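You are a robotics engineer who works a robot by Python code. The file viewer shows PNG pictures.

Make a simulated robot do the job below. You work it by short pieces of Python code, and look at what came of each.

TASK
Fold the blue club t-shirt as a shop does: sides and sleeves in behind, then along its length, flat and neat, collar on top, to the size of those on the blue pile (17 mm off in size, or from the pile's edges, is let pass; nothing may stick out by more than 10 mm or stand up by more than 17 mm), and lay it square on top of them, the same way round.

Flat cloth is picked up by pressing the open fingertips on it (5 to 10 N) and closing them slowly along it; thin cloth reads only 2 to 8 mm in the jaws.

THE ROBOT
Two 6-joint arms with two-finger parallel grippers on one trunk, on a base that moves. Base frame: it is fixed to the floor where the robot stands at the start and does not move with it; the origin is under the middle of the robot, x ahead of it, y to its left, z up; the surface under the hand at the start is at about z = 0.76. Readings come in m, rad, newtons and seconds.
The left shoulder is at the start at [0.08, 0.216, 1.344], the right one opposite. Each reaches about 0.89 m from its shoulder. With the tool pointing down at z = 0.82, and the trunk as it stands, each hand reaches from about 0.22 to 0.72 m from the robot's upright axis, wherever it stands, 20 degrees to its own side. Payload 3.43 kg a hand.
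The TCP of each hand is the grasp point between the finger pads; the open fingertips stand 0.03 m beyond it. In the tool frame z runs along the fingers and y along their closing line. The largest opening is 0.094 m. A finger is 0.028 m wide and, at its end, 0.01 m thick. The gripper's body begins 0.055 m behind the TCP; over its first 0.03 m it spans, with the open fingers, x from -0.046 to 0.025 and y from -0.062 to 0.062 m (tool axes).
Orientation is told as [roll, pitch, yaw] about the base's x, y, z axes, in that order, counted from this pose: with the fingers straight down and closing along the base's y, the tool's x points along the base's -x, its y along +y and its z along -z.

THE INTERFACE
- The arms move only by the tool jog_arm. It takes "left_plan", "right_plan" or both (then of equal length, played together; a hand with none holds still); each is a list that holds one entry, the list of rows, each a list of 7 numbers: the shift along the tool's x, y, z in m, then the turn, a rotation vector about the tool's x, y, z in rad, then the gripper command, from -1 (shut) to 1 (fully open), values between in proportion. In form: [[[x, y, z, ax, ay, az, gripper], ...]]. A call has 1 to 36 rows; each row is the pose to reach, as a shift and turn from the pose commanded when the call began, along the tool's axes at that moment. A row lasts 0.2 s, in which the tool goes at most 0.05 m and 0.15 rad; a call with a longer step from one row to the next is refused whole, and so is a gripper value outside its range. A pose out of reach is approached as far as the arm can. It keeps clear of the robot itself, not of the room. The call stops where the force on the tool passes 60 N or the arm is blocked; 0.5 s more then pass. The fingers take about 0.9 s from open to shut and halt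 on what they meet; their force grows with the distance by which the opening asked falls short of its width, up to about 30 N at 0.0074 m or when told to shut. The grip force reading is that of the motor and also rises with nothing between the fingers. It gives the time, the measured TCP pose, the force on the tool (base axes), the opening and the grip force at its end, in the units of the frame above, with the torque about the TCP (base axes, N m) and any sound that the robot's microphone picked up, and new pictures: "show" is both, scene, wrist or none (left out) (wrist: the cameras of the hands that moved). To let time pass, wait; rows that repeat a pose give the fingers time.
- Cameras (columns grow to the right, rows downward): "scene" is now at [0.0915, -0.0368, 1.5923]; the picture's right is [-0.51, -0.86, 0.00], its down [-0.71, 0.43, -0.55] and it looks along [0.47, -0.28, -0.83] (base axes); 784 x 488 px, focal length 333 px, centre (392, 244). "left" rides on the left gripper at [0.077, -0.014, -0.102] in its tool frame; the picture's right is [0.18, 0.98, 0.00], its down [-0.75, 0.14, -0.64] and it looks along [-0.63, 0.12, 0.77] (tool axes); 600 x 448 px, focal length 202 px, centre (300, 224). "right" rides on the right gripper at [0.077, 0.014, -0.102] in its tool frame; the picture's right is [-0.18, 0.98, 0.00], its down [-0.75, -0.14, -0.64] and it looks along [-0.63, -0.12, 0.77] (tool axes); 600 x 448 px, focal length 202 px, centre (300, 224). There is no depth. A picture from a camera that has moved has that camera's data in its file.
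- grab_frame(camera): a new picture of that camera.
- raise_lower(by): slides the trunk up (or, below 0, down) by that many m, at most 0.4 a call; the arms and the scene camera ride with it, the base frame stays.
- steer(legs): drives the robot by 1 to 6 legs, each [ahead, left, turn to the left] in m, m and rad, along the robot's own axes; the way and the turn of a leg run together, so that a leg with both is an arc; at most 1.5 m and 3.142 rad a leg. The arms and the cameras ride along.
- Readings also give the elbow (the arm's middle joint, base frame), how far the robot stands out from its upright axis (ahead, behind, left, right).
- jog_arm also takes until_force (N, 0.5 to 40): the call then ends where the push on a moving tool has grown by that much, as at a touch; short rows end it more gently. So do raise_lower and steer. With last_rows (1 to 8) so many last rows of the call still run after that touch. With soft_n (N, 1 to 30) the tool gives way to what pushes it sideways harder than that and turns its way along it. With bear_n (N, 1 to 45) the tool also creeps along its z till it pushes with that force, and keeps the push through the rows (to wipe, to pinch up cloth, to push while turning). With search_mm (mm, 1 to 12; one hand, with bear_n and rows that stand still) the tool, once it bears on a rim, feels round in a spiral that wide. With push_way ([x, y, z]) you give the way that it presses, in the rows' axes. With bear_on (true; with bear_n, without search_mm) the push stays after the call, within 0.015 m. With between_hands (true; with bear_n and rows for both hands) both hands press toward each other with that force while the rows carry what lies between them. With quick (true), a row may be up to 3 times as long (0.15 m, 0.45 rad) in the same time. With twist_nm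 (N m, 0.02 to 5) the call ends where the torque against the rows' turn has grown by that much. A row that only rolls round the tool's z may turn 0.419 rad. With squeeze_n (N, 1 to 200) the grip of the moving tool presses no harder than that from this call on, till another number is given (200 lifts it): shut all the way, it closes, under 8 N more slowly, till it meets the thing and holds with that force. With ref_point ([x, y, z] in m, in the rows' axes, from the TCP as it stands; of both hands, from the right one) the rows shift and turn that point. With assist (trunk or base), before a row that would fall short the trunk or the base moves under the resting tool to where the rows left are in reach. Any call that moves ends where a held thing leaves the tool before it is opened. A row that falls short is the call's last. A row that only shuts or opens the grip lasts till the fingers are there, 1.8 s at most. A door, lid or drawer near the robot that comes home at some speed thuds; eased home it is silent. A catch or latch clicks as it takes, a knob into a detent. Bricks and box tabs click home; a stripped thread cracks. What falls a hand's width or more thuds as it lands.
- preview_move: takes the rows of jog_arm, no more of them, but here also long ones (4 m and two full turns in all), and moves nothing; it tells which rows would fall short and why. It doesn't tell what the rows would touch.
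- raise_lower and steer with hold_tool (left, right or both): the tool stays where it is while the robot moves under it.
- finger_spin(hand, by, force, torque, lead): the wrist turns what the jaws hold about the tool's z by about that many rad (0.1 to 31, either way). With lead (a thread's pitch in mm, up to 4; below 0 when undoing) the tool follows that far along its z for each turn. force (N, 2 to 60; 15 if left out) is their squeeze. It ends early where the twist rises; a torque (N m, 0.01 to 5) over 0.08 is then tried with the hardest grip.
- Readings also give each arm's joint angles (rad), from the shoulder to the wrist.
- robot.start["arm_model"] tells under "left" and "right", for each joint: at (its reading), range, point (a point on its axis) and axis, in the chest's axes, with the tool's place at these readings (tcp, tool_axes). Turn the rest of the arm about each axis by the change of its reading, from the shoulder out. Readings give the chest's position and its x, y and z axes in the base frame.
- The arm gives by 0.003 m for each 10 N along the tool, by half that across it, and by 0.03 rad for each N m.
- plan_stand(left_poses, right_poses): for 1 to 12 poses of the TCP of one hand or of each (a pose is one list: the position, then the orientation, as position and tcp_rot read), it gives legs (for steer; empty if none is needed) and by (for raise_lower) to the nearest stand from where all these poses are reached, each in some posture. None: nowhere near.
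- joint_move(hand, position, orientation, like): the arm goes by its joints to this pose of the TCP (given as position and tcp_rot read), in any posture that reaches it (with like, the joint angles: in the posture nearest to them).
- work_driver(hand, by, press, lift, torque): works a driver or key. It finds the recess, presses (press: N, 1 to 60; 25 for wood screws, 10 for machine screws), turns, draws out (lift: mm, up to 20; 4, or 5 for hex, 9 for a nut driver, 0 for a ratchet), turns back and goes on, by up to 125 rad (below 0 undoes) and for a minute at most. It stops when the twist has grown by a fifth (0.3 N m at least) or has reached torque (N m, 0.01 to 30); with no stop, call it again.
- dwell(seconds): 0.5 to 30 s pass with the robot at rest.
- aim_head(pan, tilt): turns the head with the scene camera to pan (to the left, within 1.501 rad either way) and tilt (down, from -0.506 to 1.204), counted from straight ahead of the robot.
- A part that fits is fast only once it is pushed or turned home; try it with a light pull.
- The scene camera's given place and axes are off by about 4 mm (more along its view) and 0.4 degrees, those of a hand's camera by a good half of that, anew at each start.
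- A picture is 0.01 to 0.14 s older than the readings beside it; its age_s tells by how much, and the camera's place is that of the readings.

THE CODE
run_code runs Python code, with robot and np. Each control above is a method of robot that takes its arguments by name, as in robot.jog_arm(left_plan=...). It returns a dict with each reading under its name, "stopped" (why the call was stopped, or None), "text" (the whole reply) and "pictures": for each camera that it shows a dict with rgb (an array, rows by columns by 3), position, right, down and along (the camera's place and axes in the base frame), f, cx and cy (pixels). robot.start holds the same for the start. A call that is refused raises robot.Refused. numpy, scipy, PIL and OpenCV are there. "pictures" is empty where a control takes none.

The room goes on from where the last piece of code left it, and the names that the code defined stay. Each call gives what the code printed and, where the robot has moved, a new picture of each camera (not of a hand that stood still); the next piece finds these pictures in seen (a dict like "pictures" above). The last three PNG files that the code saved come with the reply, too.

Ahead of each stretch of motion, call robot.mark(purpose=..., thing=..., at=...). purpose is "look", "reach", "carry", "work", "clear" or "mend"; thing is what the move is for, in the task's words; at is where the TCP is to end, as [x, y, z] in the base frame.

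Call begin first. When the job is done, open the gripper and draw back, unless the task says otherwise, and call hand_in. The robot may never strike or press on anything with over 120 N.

Request:
begin()

```text
The code runs in /workdir/runs/start0.
time_s: 0.0
left_position: [0.4614, -0.0072, 0.9035]
left_tcp_rot: [-0.003, -0.002, 0.0]
left_ft_force: [0.0, 0.0, 0.0]
left_moment: [0.0, 0.0, 0.0]
left_finger_gap: 0.0939
left_gripper_force: 0.1
left_joint angles: [-0.529, 0.286, 0.0, 1.726, 0.002, -2.009, 0.529]
left_elbow: [0.199, 0.146, 1.006]
right_position: [0.4856, -0.4287, 0.9101]
right_tcp_rot: [0.0, 0.0, 0.0]
right_ft_force: [0.0, 0.0, 0.0]
right_moment: [0.0, 0.0, 0.0]
right_finger_gap: 0.0939
right_gripper_force: 0.1
right_joint angles: [0.483, 0.337, 0.0, 1.674, 0.0, -2.011, -0.483]
right_elbow: [0.217, -0.288, 1.014]
trunk travel left (down, up): [-0.675, 0.165]
robot x, y, heading: [0.0003, -0.0002, -0.006]
stands out: [0.54, 0.33, 0.31, 0.49]
chest position: [0.0003, -0.0001, 1.3434]
chest axes: [[1.0, 0.0, -0.0002], [0.0, 1.0, 0.0001], [0.0002, -0.0001, 1.0]]
head pan, tilt: [-0.541, 0.984]
at 0 s; pictures: scene, right, left
```

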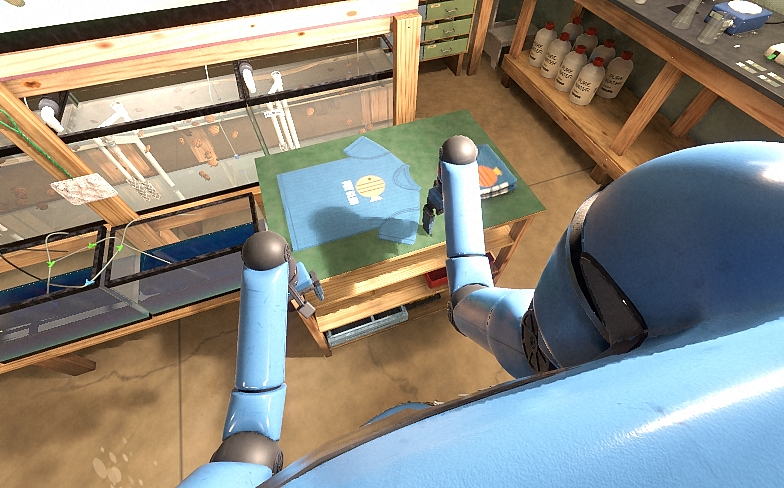

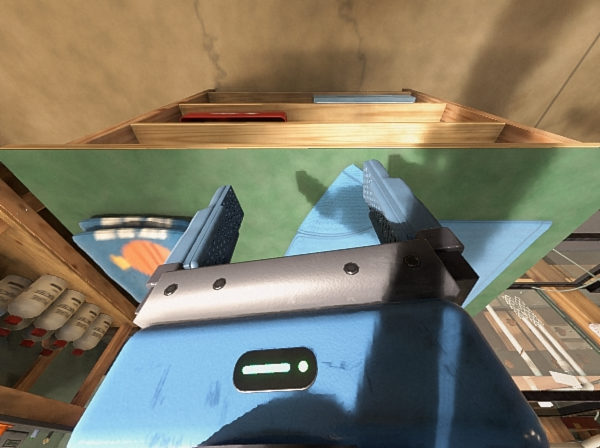

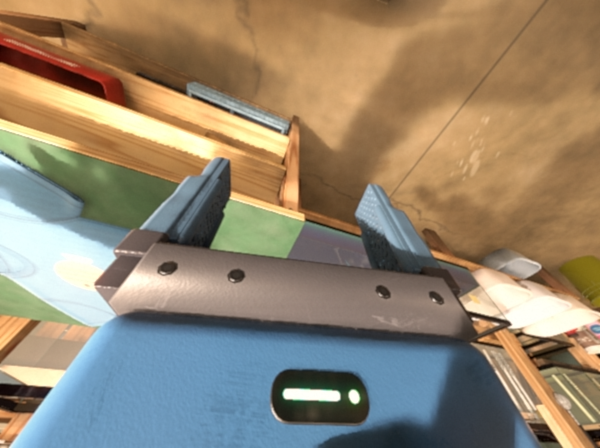

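```python
import numpy as np, cv2
from PIL import Image
print(robot.start.keys())
P=robot.start['pictures']
for k,v in P.items():
    print(k,{a:b for a,b in v.items() if a!='rgb'})
def crop(p,x0,y0,x1,y1,s,name):
    im=Image.fromarray(p['rgb'][y0:y1,x0:x1]).resize(((x1-x0)*s,(y1-y0)*s),Image.LANCZOS); im.save(name)
crop(P['scene'],240,95,560,300,4,'a.png')
def ray(p,u,v):
    d=np.array(p['along'])+np.array(p['right'])*(u-p['cx'])/p['f']+np.array(p['down'])*(v-p['cy'])/p['f']
    return np.array(p['position']),d
def hit(p,u,v,z=0.76):
    o,d=ray(p,u,v); return o+d*(z-o[2])/d[2]
def proj(p,X):
    X=np.asarray(X,float)-np.array(p['position'])
    z=X@np.array(p['along'])
    return np.stack([p['cx']+p['f']*(X@np.array(p['right']))/z,p['cy']+p['f']*(X@np.array(p['down']))/z],-1)
def ortho(p,x0,x1,y0,y1,z=0.76,res=0.001,name=None,grid=0.05):
    # image: up = +x, left = +y
    xs=np.arange(x1,x0,-res); ys=np.arange(y1,y0,-res)
    X,Y=np.meshgrid(xs,ys,indexing='ij')
    uv=proj(p,np.stack([X,Y,np.full_like(X,z)],-1)).astype(np.float32)
    im=cv2.remap(np.ascontiguousarray(p['rgb']),uv[...,0],uv[...,1],cv2.INTER_CUBIC)
    if grid:
        ov=im.copy()
        for x in np.arange(np.ceil(x0/grid)*grid,x1,grid):
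            r=int(round((x1-x)/res)); cv2.line(ov,(0,r),(im.shape[1],r),(255,255,255),1)
        for y in np.arange(np.ceil(y0/grid)*grid,y1,grid):
            c=int(round((y1-y)/res)); cv2.line(ov,(c,0),(c,im.shape[0]),(255,255,255),1)
        im=cv2.addWeighted(im,0.75,ov,0.25,0)
        for x in np.arange(np.ceil(x0/grid)*grid,x1,grid):
            r=int(round((x1-x)/res)); cv2.putText(im,'%.2f'%x,(2,r-2),0,0.4,(255,255,0),1)
        for y in np.arange(np.ceil(y0/grid)*grid,y1,grid):
            c=int(round((y1-y)/res)); cv2.putText(im,'%.2f'%y,(c+2,12),0,0.4,(255,255,0),1)
    if name: Image.fromarray(im).save(name)
    return im
ortho(P['scene'],0.35,1.1,-1.0,0.1,name='b.png')
print(robot.start['arm_model'])
print(robot.start['text'])
```

```text
dict_keys(['stopped', 'text', 'time_s', 'left_position', 'left_tcp_rot', 'left_ft_force', 'left_moment', 'left_finger_gap', 'left_gripper_force', 'left_joint angles', 'left_elbow', 'right_position', 'right_tcp_rot', 'right_ft_force', 'right_moment', 'right_finger_gap', 'right_gripper_force', 'right_joint angles', 'right_elbow', 'trunk travel left (down, up)', 'robot x, y, heading', 'stands out', 'chest position', 'chest axes', 'head pan, tilt', 'pictures', 'arm_model'])
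scene {'position': array([ 0.0915, -0.0368,  1.5923]), 'right': array([-0.5144, -0.8576,  0.    ]), 'down': array([-0.7141,  0.4283, -0.5537]), 'along': array([ 0.4748, -0.2848, -0.8327]), 'f': 333.0, 'cx': 392.0, 'cy': 244.0, 'age_s': 0.029}
right {'position': array([ 0.4085, -0.4145,  1.0123]), 'right': array([1.838e-01, 9.830e-01, 7.000e-04]), 'down': array([ 0.7525, -0.1412,  0.6432]), 'along': array([ 0.6323, -0.1177, -0.7657]), 'f': 202.3, 'cx': 300.0, 'cy': 224.0, 'age_s': 0.035}
left {'position': array([ 0.3847, -0.0223,  1.0058]), 'right': array([-0.1847,  0.9828, -0.0026]), 'down': array([0.7515, 0.143 , 0.644 ]), 'along': array([ 0.6333,  0.117 , -0.765 ]), 'f': 202.3, 'cx': 300.0, 'cy': 224.0, 'age_s': 0.051}
{'left': {'at': [-0.52814, 0.28658, 0.0, 1.72613, 0.00157, -2.00957, 0.52901], 'range': [[-1.8675, 1.8675], [-1.15192, 2.16421], [0.0, 0.0], [0.03491, 2.56563], [-2.86234, 2.86234], [-2.00713, 2.00713], [-3.00197, 3.00197]], 'point': [[0.0797, 0.2158, 0.1021], [0.0797, 0.2158, 0.0002], [0.1063, 0.2003, -0.1041], [0.1989, 0.1462, -0.337], [0.2919, 0.0919, -0.3269], [0.4605, -0.0064, -0.2345], [0.4607, -0.0066, -0.3045]], 'axis': [[-0.0002, 0.0001, 1.0], [-0.5039, -0.8637, 0.0], [0.0, 0.0, 0.0], [-0.5039, -0.8637, 0.0], [-0.7806, 0.4555, -0.428], [-0.5045, -0.8634, 0.0014], [-0.0023, 0.0029, 1.0]], 'slides': [False, False, False, False, False, False, False], 'tcp': [0.461, -0.007, -0.4395], 'tool_axes': [[-1.0, -0.0001, -0.0023], [-0.0001, 1.0, -0.0029], [0.0023, -0.0029, -1.0]]}, 'right': {'at': [0.48381, 0.33685, 0.0, 1.6736, 0.0, -2.00975, -0.48346], 'range': [[-1.8675, 1.8675], [-1.15192, 2.16421], [0.0, 0.0], [0.03491, 2.56563], [-2.86234, 2.86234], [-2.00713, 2.00713], [-3.00197, 3.00197]], 'point': [[0.0797, -0.2155, 0.1021], [0.0797, -0.2155, 0.0002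], [0.1115, -0.2322, -0.1024], [0.2167, -0.2875, -0.3296], [0.3121, -0.3376, -0.3198], [0.485, -0.4285, -0.2278], [0.4851, -0.4285, -0.2978]], 'axis': [[0.0002, -0.0001, -1.0], [-0.4651, -0.8853, 0.0], [0.0, 0.0, 0.0], [-0.4651, -0.8853, 0.0], [0.801, -0.4208, 0.4258], [-0.4651, -0.8853, -0.0001], [0.0009, -0.0004, -1.0]], 'slides': [False, False, False, False, False, False, False], 'tcp': [0.4852, -0.4285, -0.4328], 'tool_axes': [[-1.0, 0.0002, -0.0009], [0.0002, 1.0, -0.0004], [0.0009, -0.0004, -1.0]]}}
time_s: 0.0
left_position: [0.4614, -0.0072, 0.9035]
left_tcp_rot: [-0.003, -0.002, 0.0]
left_ft_force: [0.0, 0.0, 0.0]
left_moment: [0.0, 0.0, 0.0]
left_finger_gap: 0.0939
left_gripper_force: 0.1
left_joint angles: [-0.529, 0.286, 0.0, 1.726, 0.002, -2.009, 0.529]
left_elbow: [0.199, 0.146, 1.006]
right_position: [0.4856, -0.4287, 0.9101]
right_tcp_rot: [0.0, 0.0, 0.0]
right_ft_force: [0.0, 0.0, 0.0]
right_moment: [0.0, 0.0, 0.0]
right_finger_gap: 0.0939
right_gripper_force: 0.1
right_joint angles: [0.483, 0.337, 0.0, 1.674, 0.0, -2.011, -0.483]
right_elbow: [0.217, -0.288, 1.014]
trunk travel left (down, up): [-0.675, 0.165]
robot x, y, heading: [0.0003, -0.0002, -0.006]
stands out: [0.54, 0.33, 0.31, 0.49]
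chest position: [0.0003, -0.0001, 1.3434]
chest axes: [[1.0, 0.0, -0.0002], [0.0, 1.0, 0.0001], [0.0002, -0.0001, 1.0]]
head pan, tilt: [-0.541, 0.984]
at 0 s; pictures: a.png, b.png
```

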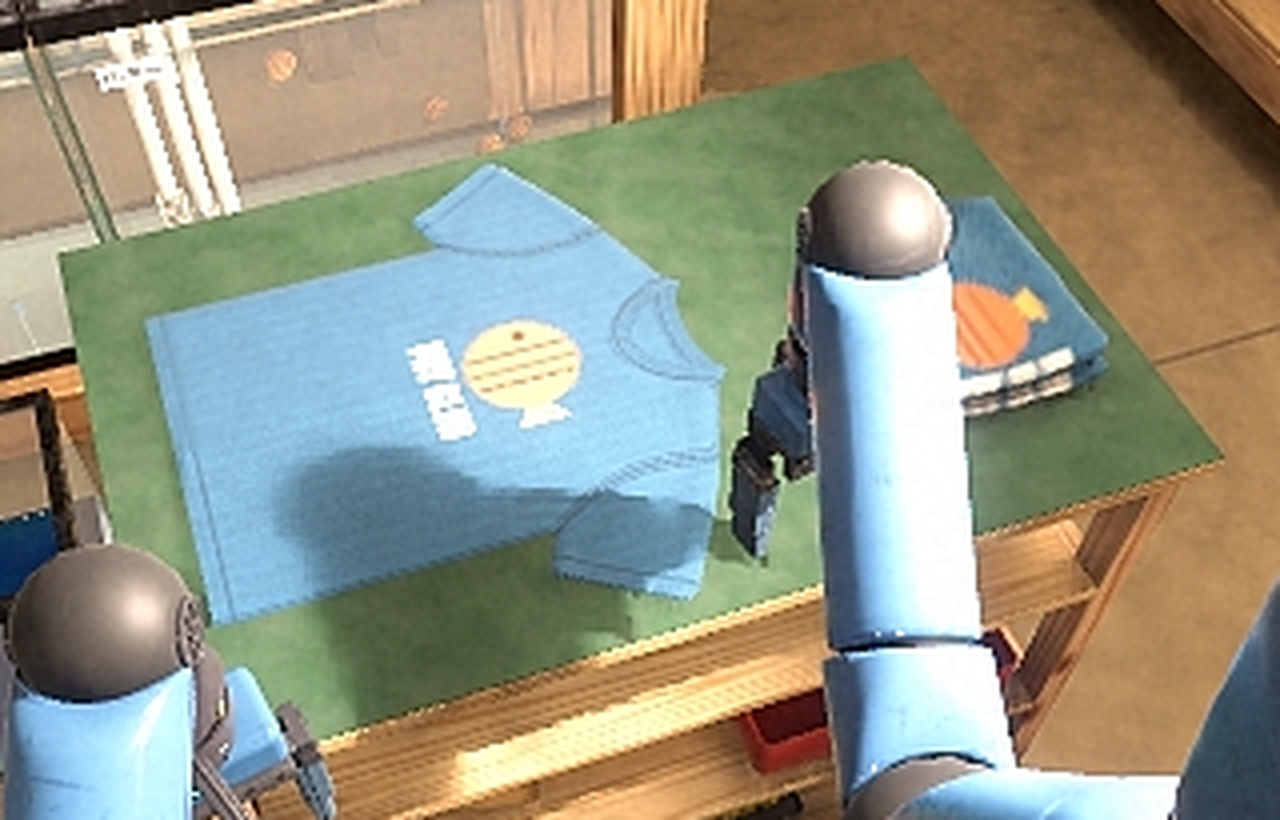

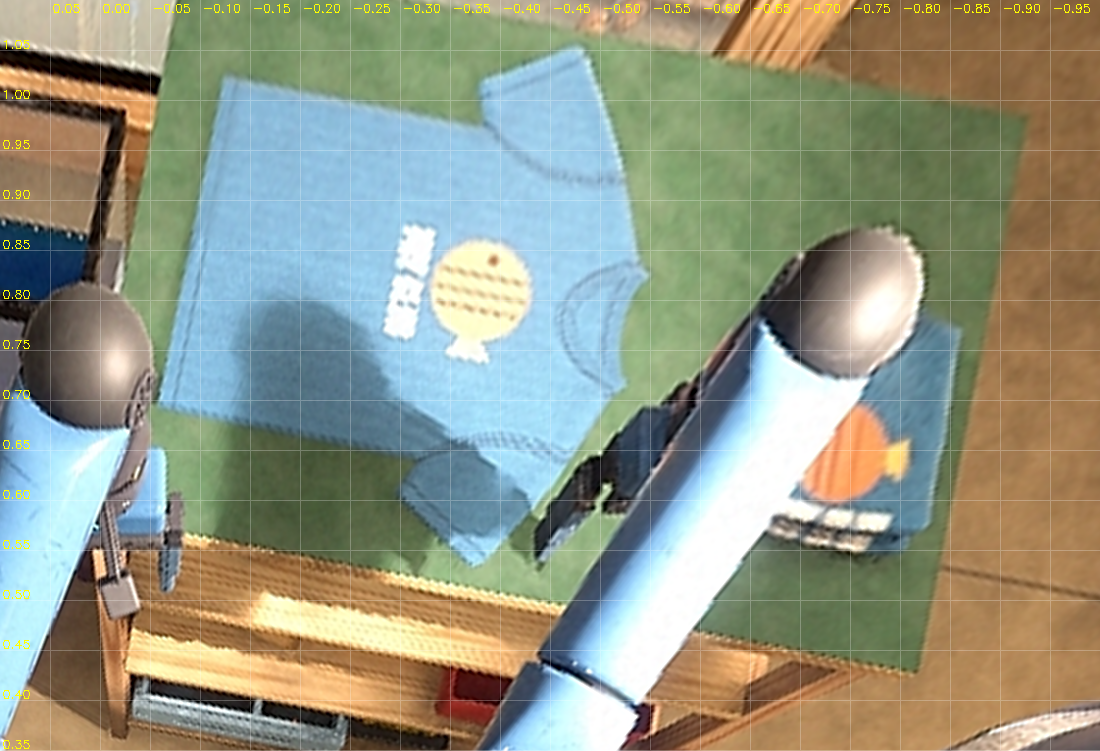

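```python
S0=P['scene'];R0=P['right'];L0=P['left']
crop(S0,330,370,480,450,6,'a.png')
crop(R0,0,130,600,330,3,'b.png')
ortho(R0,0.40,0.9,-0.9,0.0,name='c.png',res=0.0008)
for z in [0.1,0.2,0.3,0.4]:
    print(z,hit(S0,365,420,z),hit(S0,400,404,z),hit(S0,430,402,z))
```

```text
0.1 [ 0.27593912 -0.02207533  0.1       ] [ 0.25357403 -0.17209363  0.1       ] [ 0.1967761  -0.28126275  0.1       ]
0.2 [ 0.26357973 -0.02306204  0.2       ] [ 0.24271334 -0.16302751  0.2       ] [ 0.18972148 -0.26488114  0.2       ]
0.3 [ 0.25122034 -0.02404875  0.3       ] [ 0.23185265 -0.1539614   0.3       ] [ 0.18266686 -0.24849953  0.3       ]
0.4 [ 0.23886096 -0.02503546  0.4       ] [ 0.22099197 -0.14489528  0.4       ] [ 0.17561224 -0.23211792  0.4       ]
at 0 s; pictures: a.png, b.png, c.png
```

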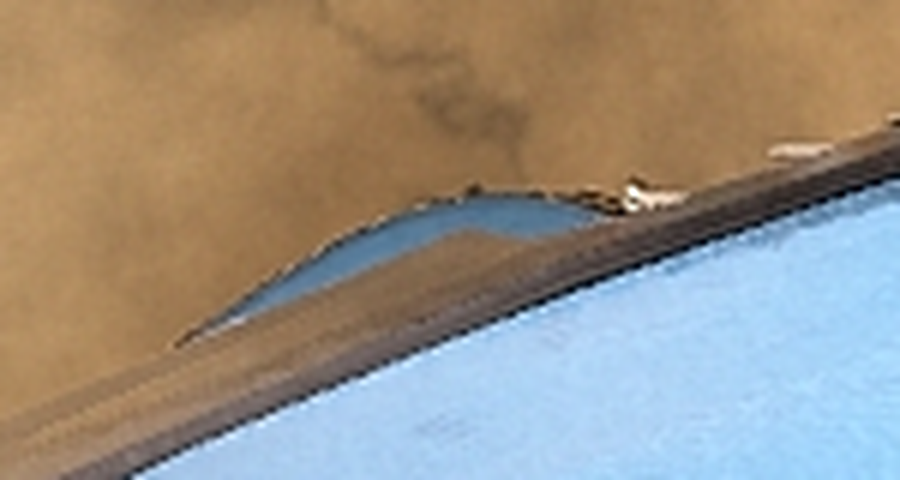

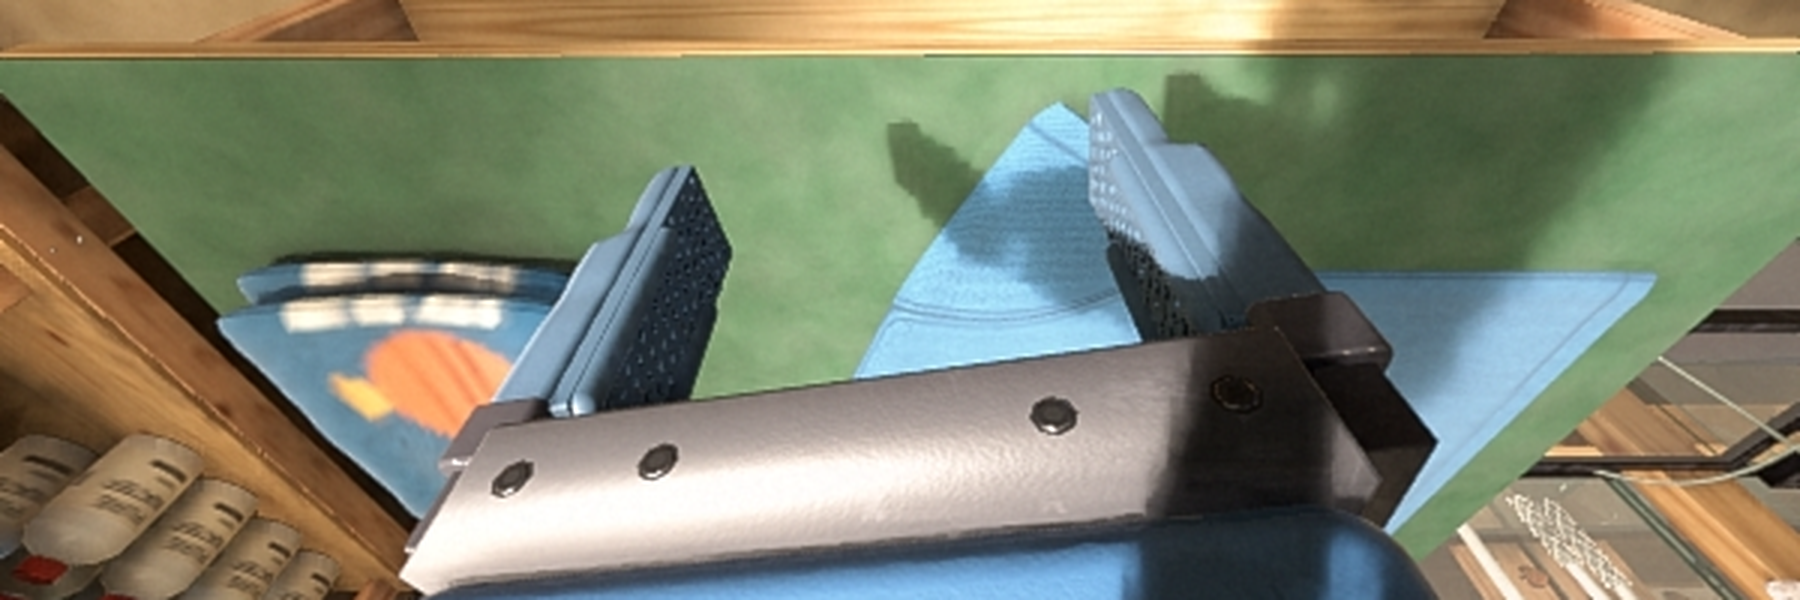

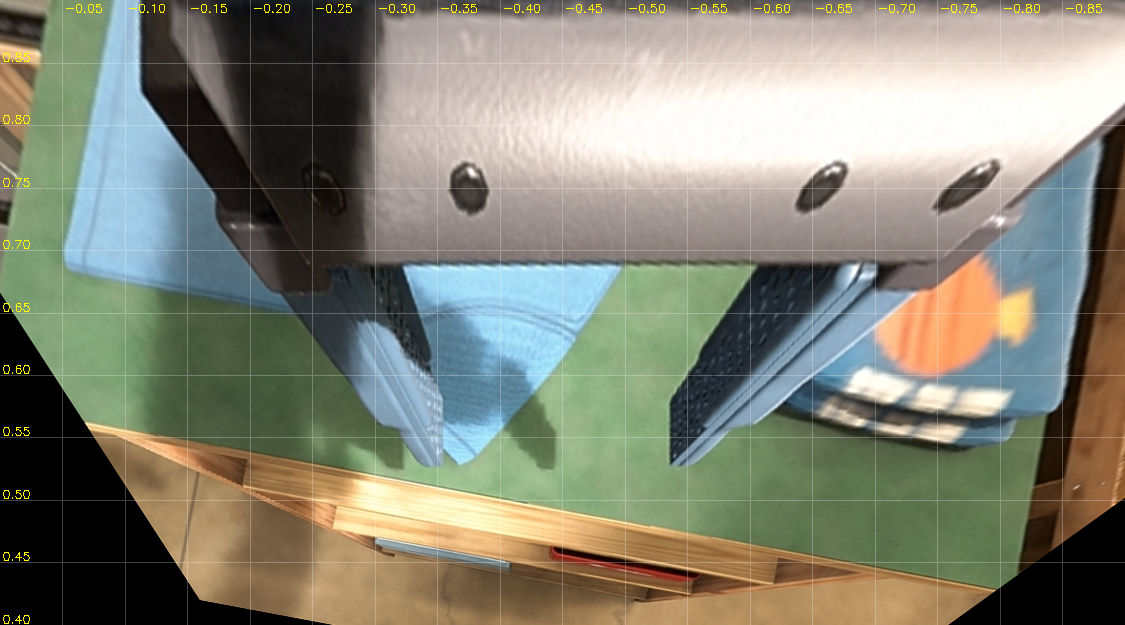

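```python
def tri(*obs):
    A=np.zeros((3,3));b=np.zeros(3)
    for p,u,v in obs:
        o,d=ray(p,u,v);d=d/np.linalg.norm(d);M=np.eye(3)-np.outer(d,d);A+=M;b+=M@o
    X=np.linalg.solve(A,b)
    return X,[np.round(proj(p,X)-[u,v],1) for p,u,v in obs]
print(tri((S0,293.5,251),(R0,552.3,222.3)))
print(tri((S0,413.75,244.75),(R0,353.7,163.7)))
print('pile top near right',tri((S0,240+1108/4,95+345/4),(R0,218/3,130+322/3)))
print('pile low near right',tri((S0,240+1108/4,95+367/4),(R0,238/3,130+280/3)))
pts={'hemN':(214,624),'hemF':(146,320),'pitF':(440,249),'slvF1':(414,219),'slvF2':(494,164),'shF':(600,231),'colF':(678,281),'colN':(724,375),'shN':(719,450),'slvN2':(695,599),'slvN1':(554,574),'pitN':(557,530),'tFL':(60,254),'tFR':(906,57),'tNR':(1224,457)}
W0={k:hit(S0,240+u/4,95+v/4) for k,(u,v) in pts.items()}
for k,v in W0.items(): print(k,np.round(v,4))
crop(S0,460,130,540,215,12,'a.png')
crop(S0,330,125,430,255,9,'b.png')
```

```text
(array([ 0.68652691, -0.05774079,  0.76599939]), [array([0.3, 1.1]), array([-0.3,  2. ])])
(array([ 0.52092457, -0.3689494 ,  0.77719415]), [array([0. , 0.1]), array([0. , 0.2])])
pile top near right (array([ 0.55483985, -0.7986866 ,  0.78569205]), [array([-0.3, -0.5]), array([-0.7, -1.2])])
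pile low near right (array([ 0.54902605, -0.80542078,  0.75940825]), [array([-0.1, -0.2]), array([-0.2, -0.4])])
hemN [ 0.6947 -0.0586  0.76  ]
hemF [ 1.0203 -0.125   0.76  ]
pitF [ 0.9688 -0.3852  0.76  ]
slvF1 [ 1.0172 -0.3829  0.76  ]
slvF2 [ 1.0478 -0.4832  0.76  ]
shF [ 0.9148 -0.522   0.76  ]
colF [ 0.8229 -0.5482  0.76  ]
colN [ 0.7077 -0.5205  0.76  ]
shN [ 0.6416 -0.4715  0.76  ]
slvN2 [ 0.5302 -0.376   0.76  ]
slvN1 [ 0.6043 -0.2966  0.76  ]
pitN [ 0.6392 -0.3192  0.76  ]
tFL [ 1.1398 -0.0874  0.76  ]
tFR [ 0.9786 -0.9256  0.76  ]
tNR [ 0.426  -0.8167  0.76  ]
at 0 s; pictures: a.png, b.png
```

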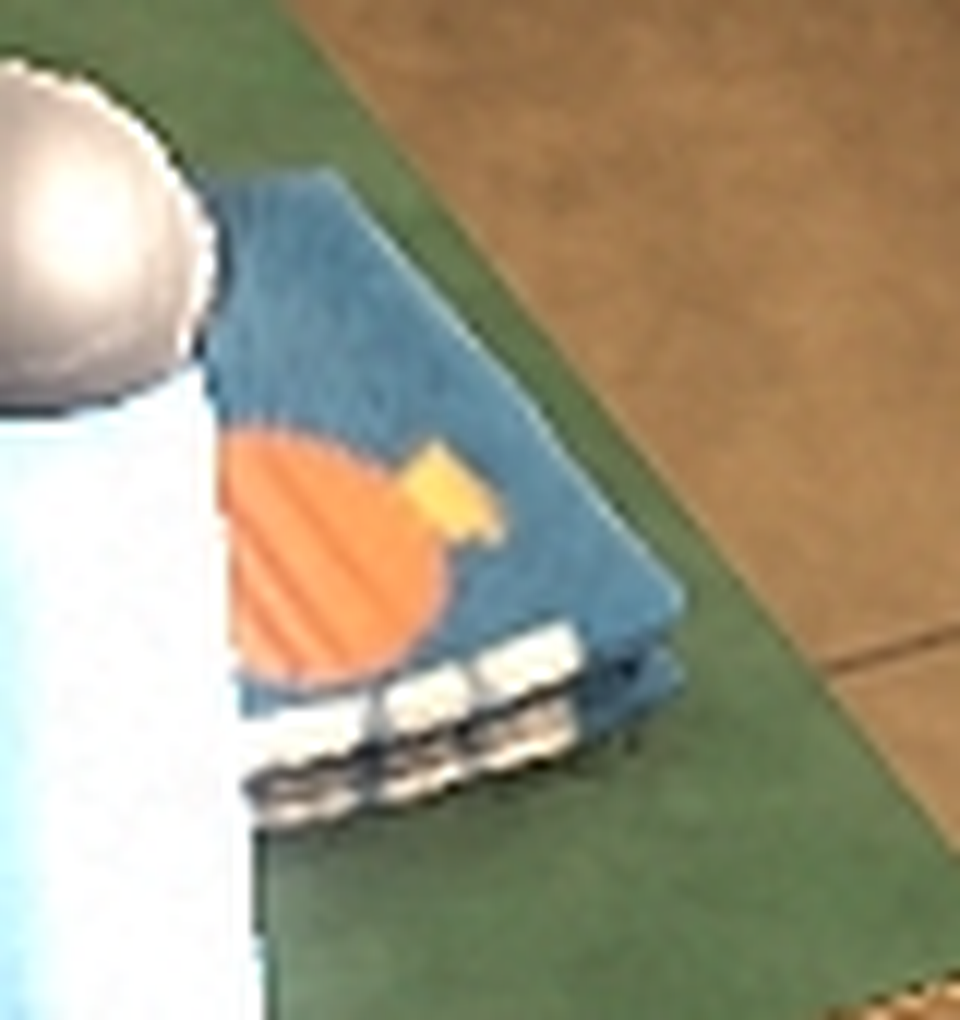

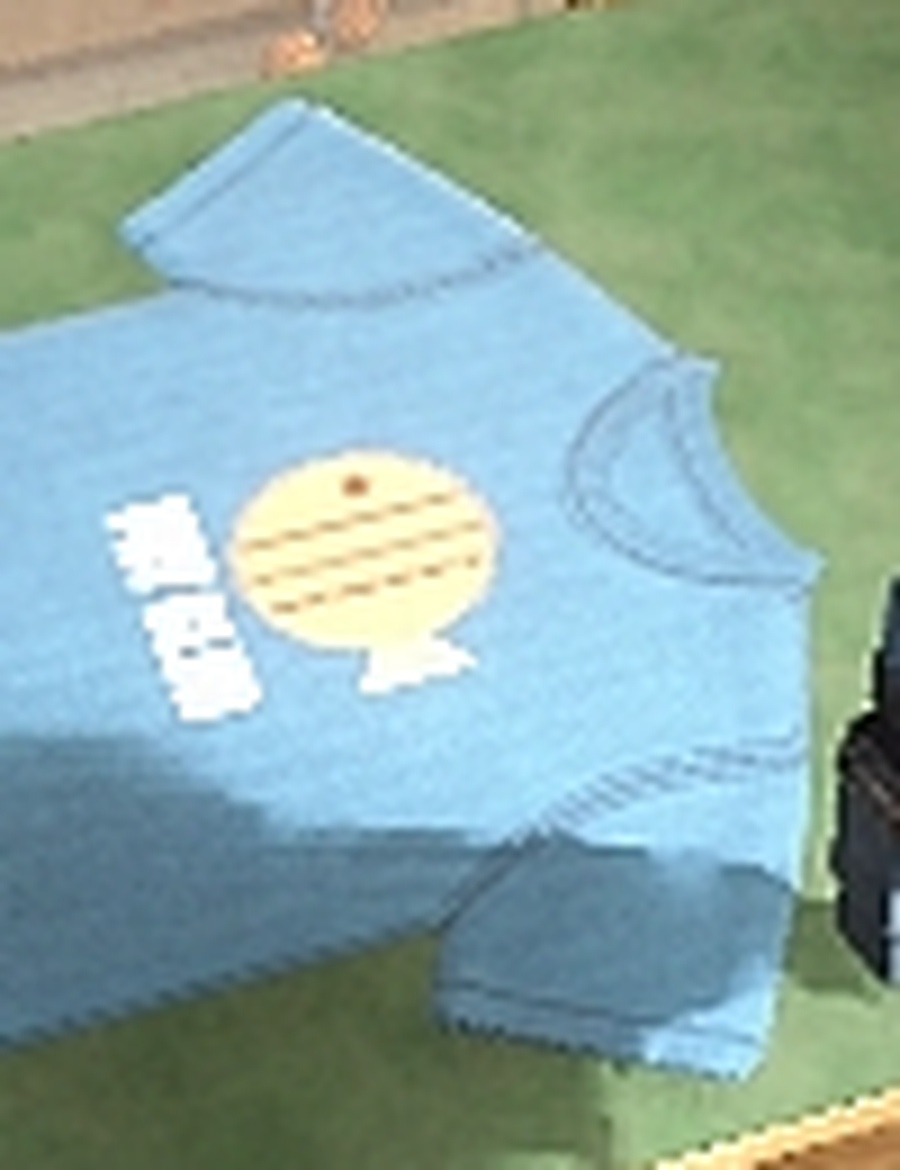

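```python
from scipy.spatial.transform import Rotation as Rot, Slerp
from scipy.optimize import least_squares
R00=np.diag([-1.,1,-1])
def rpy2R(r): return Rot.from_euler('xyz',r).as_matrix()@R00
def R2rpy(R): return Rot.from_matrix(R@R00).as_euler('xyz')
AM=robot.start['arm_model']
JI=[0,1,3,4,5,6]
def fk(h,q,pts=False):
    m=AM[h];R=np.eye(3);t=np.zeros(3);out=[]
    for k,j in enumerate(JI):
        a=np.array(m['axis'][j]);a=a/np.linalg.norm(a);p=np.array(m['point'][j])
        out.append(R@p+t)
        Rj=Rot.from_rotvec(a*(q[k]-m['at'][j])).as_matrix()
        t=R@(p-Rj@p)+t;R=R@Rj
    T=np.array(m['tool_axes']).T
    U,_,Vt=np.linalg.svd(T);T=U@Vt
    if pts: return R@np.array(m['tcp'])+t,R@T,out
    return R@np.array(m['tcp'])+t,R@T
def ik(h,p,R,q0=None,lim=True):
    m=AM[h];lo=np.array([m['range'][j][0] for j in JI]);hi=np.array([m['range'][j][1] for j in JI])
    if q0 is None:q0=np.array([m['at'][j] for j in JI])
    q0=np.clip(q0,lo+1e-3,hi-1e-3)
    def f(q):
        a,b=fk(h,q);return np.r_[a-p,0.2*Rot.from_matrix(b@R.T).as_rotvec()]
    s=least_squares(f,q0,bounds=(lo,hi)) if lim else least_squares(f,q0)
    return s.x,np.linalg.norm(s.fun)
def Rw(yaw,tilt=0,roll=0):
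    # yaw about z first, then tilt about the robot's y (+: fingers point ahead), roll about x
    return Rot.from_euler('x',roll).as_matrix()@Rot.from_euler('y',-tilt).as_matrix()@Rot.from_euler('z',yaw).as_matrix()@R00
print(Rw(0,0.5)[:,2])
# table: minimal tilt needed at (x,z) for chest heights
for cz in [1.25,1.343,1.42,1.50]:
    print('chest',cz)
    for z in [1.15,1.05,0.95,0.85,0.79]:
        row=[]
        for x in [0.30,0.35,0.4,0.45,0.5,0.55,0.6,0.65,0.7,0.73]:
            ok=[]
            for t in range(-30,91,10):
                q,e=ik('right',np.array([x,-0.2,z-cz]),Rw(np.pi/2,np.radians(t)),np.array([0,0.4,1.6,0,-1.8,1.5]))
                if e<1e-3: ok.append(t)
            row.append('%3d..%2d'%(min(ok),max(ok)) if ok else '   --  ')
        print(z,' '.join(row))
```

```text
[ 0.47942554  0.         -0.87758256]
chest 1.25
1.15    --      --      --      --      --    60..90  60..90  50..90  40..90  30..90
1.05    --      --      --      --    50..90  50..90  40..90  30..90  20..90  10..90
0.95  90..90  80..90  80..90  30..90  30..90  30..90  20..90 -30..90 -10..90   0..90
0.85  10..90  20..90  20..90  20..90  10..90  10..90   0..90 -20..90 -10..90   0..90
0.79   0..90  10..90  10..90  10..90   0..90   0..90 -30..90 -10..80   0..80  10..80
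chest 1.343
1.15    --      --      --      --    50..90  50..90  40..90  40..90  30..90  20..90
1.05  90..90  80..90  80..90  40..90  30..90  30..90  30..90 -30..90 -10..90   0..90
0.95  50..90  20..90  20..90  20..90  20..90  10..90  10..90 -20..90 -10..90   0..90
0.85   0..90   0..90   0..90   0..90 -10..80 -20..80 -20..80 -10..80   0..80  10..80
0.79 -10..90 -10..90 -10..80 -20..80 -30..80 -30..80 -10..70   0..70  10..70  20..70
chest 1.42
1.15  90..90  90..90  90..90  70..90  40..90  30..90  30..90  20..90  10..90   0..90
1.05  60..90  20..90  20..90  20..90  20..90  20..90  10..90   0..90 -10..90   0..90
0.95   0..90   0..90   0..90   0..90   0..90 -10..90 -20..80 -10..80   0..80  10..80
0.85 -20..90 -20..90 -20..80 -30..80 -30..80 -20..70 -10..70   0..70  20..70  30..60
0.79 -30..90 -30..90 -30..70 -30..70 -20..70 -10..70   0..60  20..60  40..50    --  
chest 1.5
1.15  70..90  70..90  30..90  30..90  20..90  20..90  20..90  10..90 -10..90   0..90
1.05  10..90  10..90  10..90  10..90   0..90   0..90 -30..90 -10..90   0..80  10..80
0.95 -10..90 -10..90 -10..80 -20..80 -30..80 -30..80 -10..70   0..70  10..70  20..70
0.85 -30..90 -30..90 -30..70 -30..70 -20..60 -10..60   0..60  20..60    --      --  
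0.79 -30..80 -30..80 -30..60 -20..60 -10..50  10..60  30..50    --      --      --
at 0 s; pictures: none, as the robot has not moved
```

```python
ST=dict(robot.start); CMD={}
def upd(r):
    global ST
    for k,v in r.items():
        if k!='pictures': ST[k]=v
    return r
def meas(h): return np.array(ST[h+'_position'],float),rpy2R(ST[h+'_tcp_rot'])
def cur(h):
    p,R=meas(h)
    if h in CMD:
        pc,Rc=CMD[h]
        if np.linalg.norm(pc-p)<0.005 and Rot.from_matrix(Rc@R.T).magnitude()<0.025: return pc.copy(),Rc.copy()
    return p,R
def g_of(w): return float(np.clip(w/0.094*2-1,-1,1))
def rows_of(h,poses):
    p0,R0_=cur(h)
    return [[*map(float,R0_.T@(p-p0)),*map(float,Rot.from_matrix(R0_.T@R).as_rotvec()),float(g)] for p,R,g in poses]
def brief(r):
    print('t',r.get('time_s'),'stopped:',r.get('stopped'))
    for h in('left','right'):
        print(h,ST[h+'_position'],ST[h+'_tcp_rot'],'F',ST[h+'_ft_force'],'gap',ST[h+'_finger_gap'],'gf',ST[h+'_gripper_force'])
    extra=[l for l in r['text'].split('\n') if not any(l.startswith(k) for k in('time_s','left_','right_','trunk','stands','chest axes','head pan'))]
    print(' | '.join(extra))
def go(L=None,R=None,preview=False,quiet=False,**kw):
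    a={}
    if L is not None:a['left_plan']=[rows_of('left',L)]
    if R is not None:a['right_plan']=[rows_of('right',R)]
    if preview:
        r=robot.preview_move(**a);print(r['text']);return r
    r=upd(robot.jog_arm(**a,**kw))
    for h,ps in(('left',L),('right',R)):
        if ps is not None:
            if r['stopped'] or 'bear_n' in kw: CMD[h]=(meas(h)[0],ps[-1][1]) 
            else: CMD[h]=(ps[-1][0].copy(),ps[-1][1].copy())
    if not quiet: brief(r)
    return r
def ease(n,a=0.25):
    # trapezoid speed profile, n samples ending at 1
    t=(np.arange(n)+0.5)/n; v=np.minimum(1,np.minimum(t,1-t)/a+0.15); s=np.cumsum(v); return s/s[-1]
def line(h,p1,R1,g,n,start=None,g0=None,lift=0):
    p0,R0_=start if start is not None else cur(h)
    sl=Slerp([0,1],Rot.from_matrix([R0_,R1]))
    return [(p0+(np.array(p1)-p0)*s+np.array([0,0,lift*4*s*(1-s)]),sl(min(s,1)).as_matrix(),g if g0 is None else g0+(g-g0)*s) for s in ease(n)]
def chest(): return np.array(ST['chest position'],float),np.array(ST['chest axes'],float).T
def chk(h,poses,ch=None,q0=None,verbose=False):
    c,A=ch if ch is not None else chest()
    q=np.array(ST[h+'_joint angles'])[JI] if q0 is None else q0;worst=0;Q=[];dq=0
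    for i,(p,R,g) in enumerate(poses):
        q1,e=ik(h,A.T@(p-c),A.T@R,q);
        if i>0 or q0 is None: dq=max(dq,np.abs(q1-q).max())
        q=q1;worst=max(worst,e);Q.append(q)
        if verbose or e>1.5e-3: print(h,i,np.round(p,3),np.round(q,2),round(e,4))
    st=[np.linalg.norm(a[0]-b[0]) for a,b in zip(poses[1:],poses)] or [0]
    ro=[Rot.from_matrix(a[1]@b[1].T).magnitude() for a,b in zip(poses[1:],poses)] or [0]
    print(h,'worst',round(worst,4),'max dq',round(dq,2),'step',round(max(st),3),round(max(ro),3),'q end',np.round(q,2))
    return Q
def ortho(p,x0,x1,y0,y1,z=0.76,res=0.001,name=None,grid=0.05,T=None,marks=()):
    xs=x1-(np.arange(int((x1-x0)/res))+0.5)*res; ys=y1-(np.arange(int((y1-y0)/res))+0.5)*res
    X,Y=np.meshgrid(xs,ys,indexing='ij');Pw=np.stack([X,Y,np.full_like(X,z)],-1)
    if T is not None: Pw=T(Pw)
    uv=(proj(p,Pw)-0.5).astype(np.float32)
    im=cv2.remap(np.ascontiguousarray(p['rgb']),uv[...,0],uv[...,1],cv2.INTER_CUBIC)
    im[((Pw-np.array(p['position']))@np.array(p['along']))<0.01]=0
    if grid:
        ov=im.copy()
        gx=np.arange(np.ceil(x0/grid)*grid,x1,grid);gy=np.arange(np.ceil(y0/grid)*grid,y1,grid)
        for x in gx: r=int((x1-x)/res); cv2.line(ov,(0,r),(im.shape[1],r),(255,255,255),1)
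        for y in gy: c=int((y1-y)/res); cv2.line(ov,(c,0),(c,im.shape[0]),(255,255,255),1)
        im=cv2.addWeighted(im,0.78,ov,0.22,0)
        for x in gx: cv2.putText(im,'%.2f'%x,(2,int((x1-x)/res)-2),0,0.4,(255,255,0),1)
        for y in gy: cv2.putText(im,'%.2f'%y,(int((y1-y)/res)+2,12),0,0.4,(255,255,0),1)
    for m in marks: cv2.drawMarker(im,(int((y1-m[1])/res),int((x1-m[0])/res)),(255,0,0),cv2.MARKER_CROSS,12,1)
    if name: Image.fromarray(im).save(name)
    return im
TH=-0.193
RT=Rot.from_euler('z',TH).as_matrix()
def t2b(X): return np.asarray(X,float)@RT.T
def b2t(X): return np.asarray(X,float)@RT
for k,v in W0.items(): print(k,np.round(b2t(v),4))
G0=g_of(0.045)
Lp=line('left',[0.65,0.2,0.92],Rw(-np.pi/2),G0,15,g0=1,lift=-0.015);Rp=line('right',[0.65,-0.2,0.92],Rw(np.pi/2),G0,15,g0=1,lift=-0.015)
chk('left',Lp);chk('right',Rp)
go(Lp,Rp,preview=True)
print(hit(S0,130,330,0.1),hit(S0,60,365,0.0),hit(S0,5,90,1.0),hit(S0,135,220,0.6))
```

```text
hemN [0.6931 0.0757 0.76  ]
hemF [1.0253 0.073  0.76  ]
pitF [ 1.0247 -0.1922  0.76  ]
slvF1 [ 1.0717 -0.1807  0.76  ]
slvF2 [ 1.121  -0.2733  0.76  ]
shF [ 0.9979 -0.3369  0.76  ]
colF [ 0.9127 -0.3802  0.76  ]
colN [ 0.7944 -0.3751  0.76  ]
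shN [ 0.7201 -0.3397  0.76  ]
slvN2 [ 0.5925 -0.2673  0.76  ]
slvN1 [ 0.65   -0.1752  0.76  ]
pitN [ 0.6885 -0.1906  0.76  ]
tFL [1.1354 0.1329 0.76  ]
tFR [ 1.1379 -0.7208  0.76  ]
tNR [ 0.5747 -0.7198  0.76  ]
left worst 0.0 max dq 0.18 step 0.023 0.128 q end [-0.03  0.67  1.15  0.   -1.82 -1.54]
right worst 0.0 max dq 0.09 step 0.023 0.128 q end [-0.03  0.67  1.15 -0.   -1.82 -1.54]
every row is in reach
[1.15463583 0.72879195 0.1       ] [1.21296571 1.08108602 0.        ] [1.53247226 0.49095597 1.        ] [1.24710571 0.39652489 0.6       ]
at 0 s; pictures: scene
```

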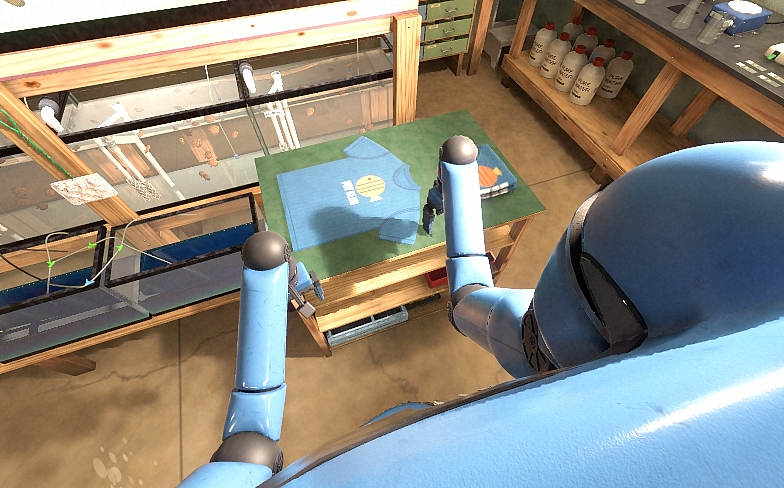

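```python
robot.mark(purpose="reach",thing="blue club t-shirt",at=[0.65,-0.2,0.92])
r=go(Lp,Rp,show='both')
S1=r['pictures']['scene'];R1=r['pictures']['right'];L1=r['pictures']['left']
crop(S1,410,115,550,225,8,'a.png')
ortho(S1,0.62,1.02,-0.76,-0.36,z=0.79,res=0.0005,name='b.png',T=t2b)
```

```text
t 3.5 stopped: None
left [0.6501, 0.2001, 0.9196] [-0.002, 0.002, -1.574] F [0.4, 0.9, 1.2] gap 0.0452 gf 0.0
right [0.6505, -0.1996, 0.9202] [-0.002, -0.002, 1.569] F [1.3, 0.9, -0.3] gap 0.0448 gf 0.1
left joints allow a turn about the tool's z of: [1.396, -4.538] | right joints allow a turn about the tool's z of: [4.538, -1.396] | robot x, y, heading: [0.0003, -0.0002, -0.006] | chest position: [0.0004, -0.0, 1.3434]
at 4 s; pictures: scene, right, left, a.png, b.png
```

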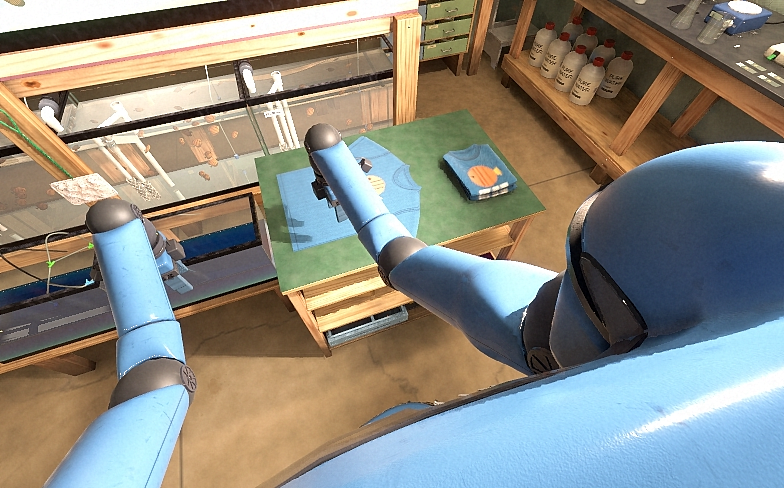

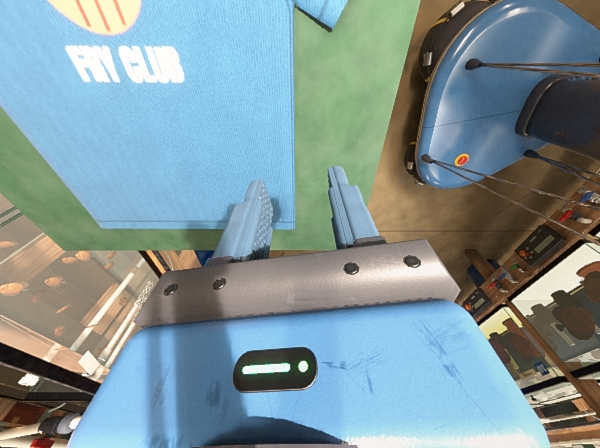

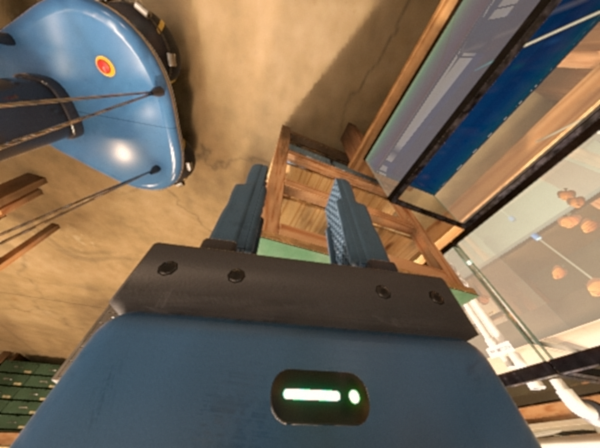

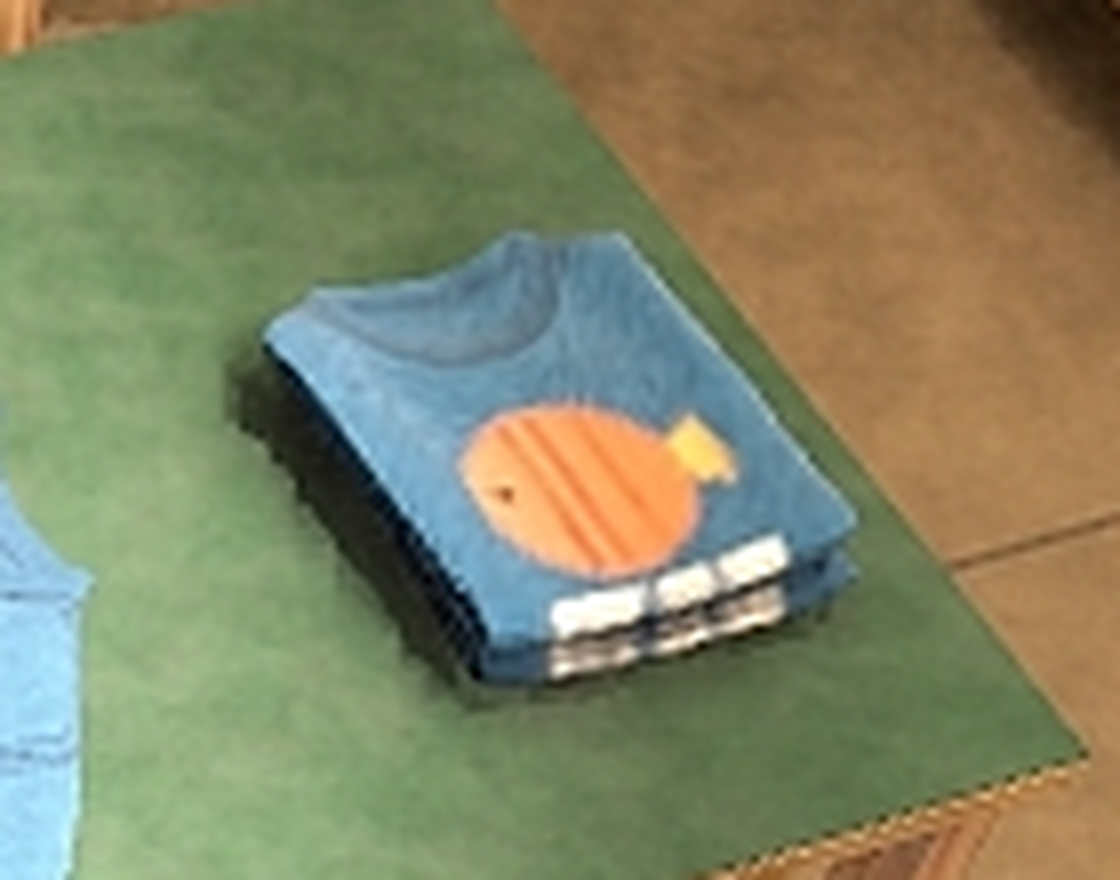

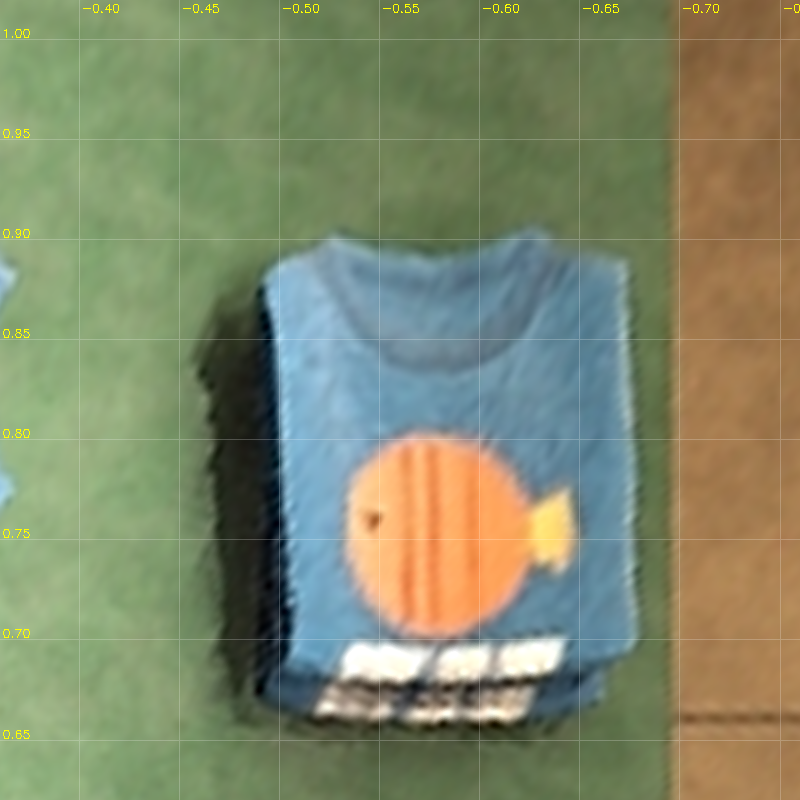

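```python
crop(R1,200,0,400,250,4,'a.png')
crop(R1,380,0,600,220,4,'b.png')
print('button',tri((R1,461.5,160.5),(L1,105,65)))
print('strut L',tri((R1,428,159),(L1,158,91)))
print('strut R',tri((R1,473,64),(L1,156,169)))
for z in (0.05,0.15,0.25): print(z,np.round(hit(R1,404,160,z),3),np.round(hit(R1,420,60,z),3),np.round(hit(L1,179,62,z),3),np.round(hit(L1,193,165,z),3))
print('text',tri((R1,125,65),(S0,240+441/4,95+391/4)))
print('hemF',tri((R1,101.5,227.5),(S0,240+146/4,95+320/4)))
print('hemN',tri((R1,294.5,228.5),(S0,293.5,251),(R0,552.3,222.3)))
print('slvN1',tri((R1,331,28),(S0,240+554/4,95+574/4)))
print('tFL',tri((R1,64,250),(S0,240+60/4,95+254/4)))
ortho(R1,0.55,1.16,-0.3,0.16,z=0.76,res=0.0007,name='c.png',T=t2b)
```

```text
button (array([0.0785243 , 0.15008675, 0.2637712 ]), [array([1. , 0.1]), array([1.4, 0.1])])
strut L (array([0.21825971, 0.11225438, 0.27645331]), [array([-0.1, -0. ]), array([-0.1, -0.1])])
strut R (array([ 0.14721737, -0.16188613,  0.27593576]), [array([ 1.3, -0.1]), array([ 0.9, -0.1])])
0.05 [0.207 0.214 0.05 ] [ 0.202 -0.177  0.05 ] [0.193 0.174 0.05 ] [ 0.183 -0.239  0.05 ]
0.15 [0.251 0.164 0.15 ] [ 0.247 -0.187  0.15 ] [0.239 0.185 0.15 ] [ 0.23  -0.186  0.15 ]
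0.25 [0.295 0.113 0.25 ] [ 0.291 -0.197  0.25 ] [0.284 0.195 0.25 ] [ 0.277 -0.133  0.25 ]
text (array([ 0.79760069, -0.29994785,  0.78130733]), [array([ 0.8, -1.6]), array([-0.4, -0.3])])
hemF (array([ 1.00069269, -0.12246339,  0.77366564]), [array([-2.4,  0.6]), array([0.1, 0.9])])
hemN (array([ 0.68675574, -0.057466  ,  0.76610899]), [array([ 0.1, -0.3]), array([0.1, 1. ]), array([-0.1,  2.1])])
slvN1 (array([ 0.60367236, -0.29249282,  0.76265972]), [array([ 1. , -5.2]), array([-1.1,  0.2])])
tFL (array([ 1.12203461, -0.08487015,  0.76945207]), [array([-3.3,  0.7]), array([-0. ,  1.2])])
at 4 s; pictures: a.png, b.png, c.png
```

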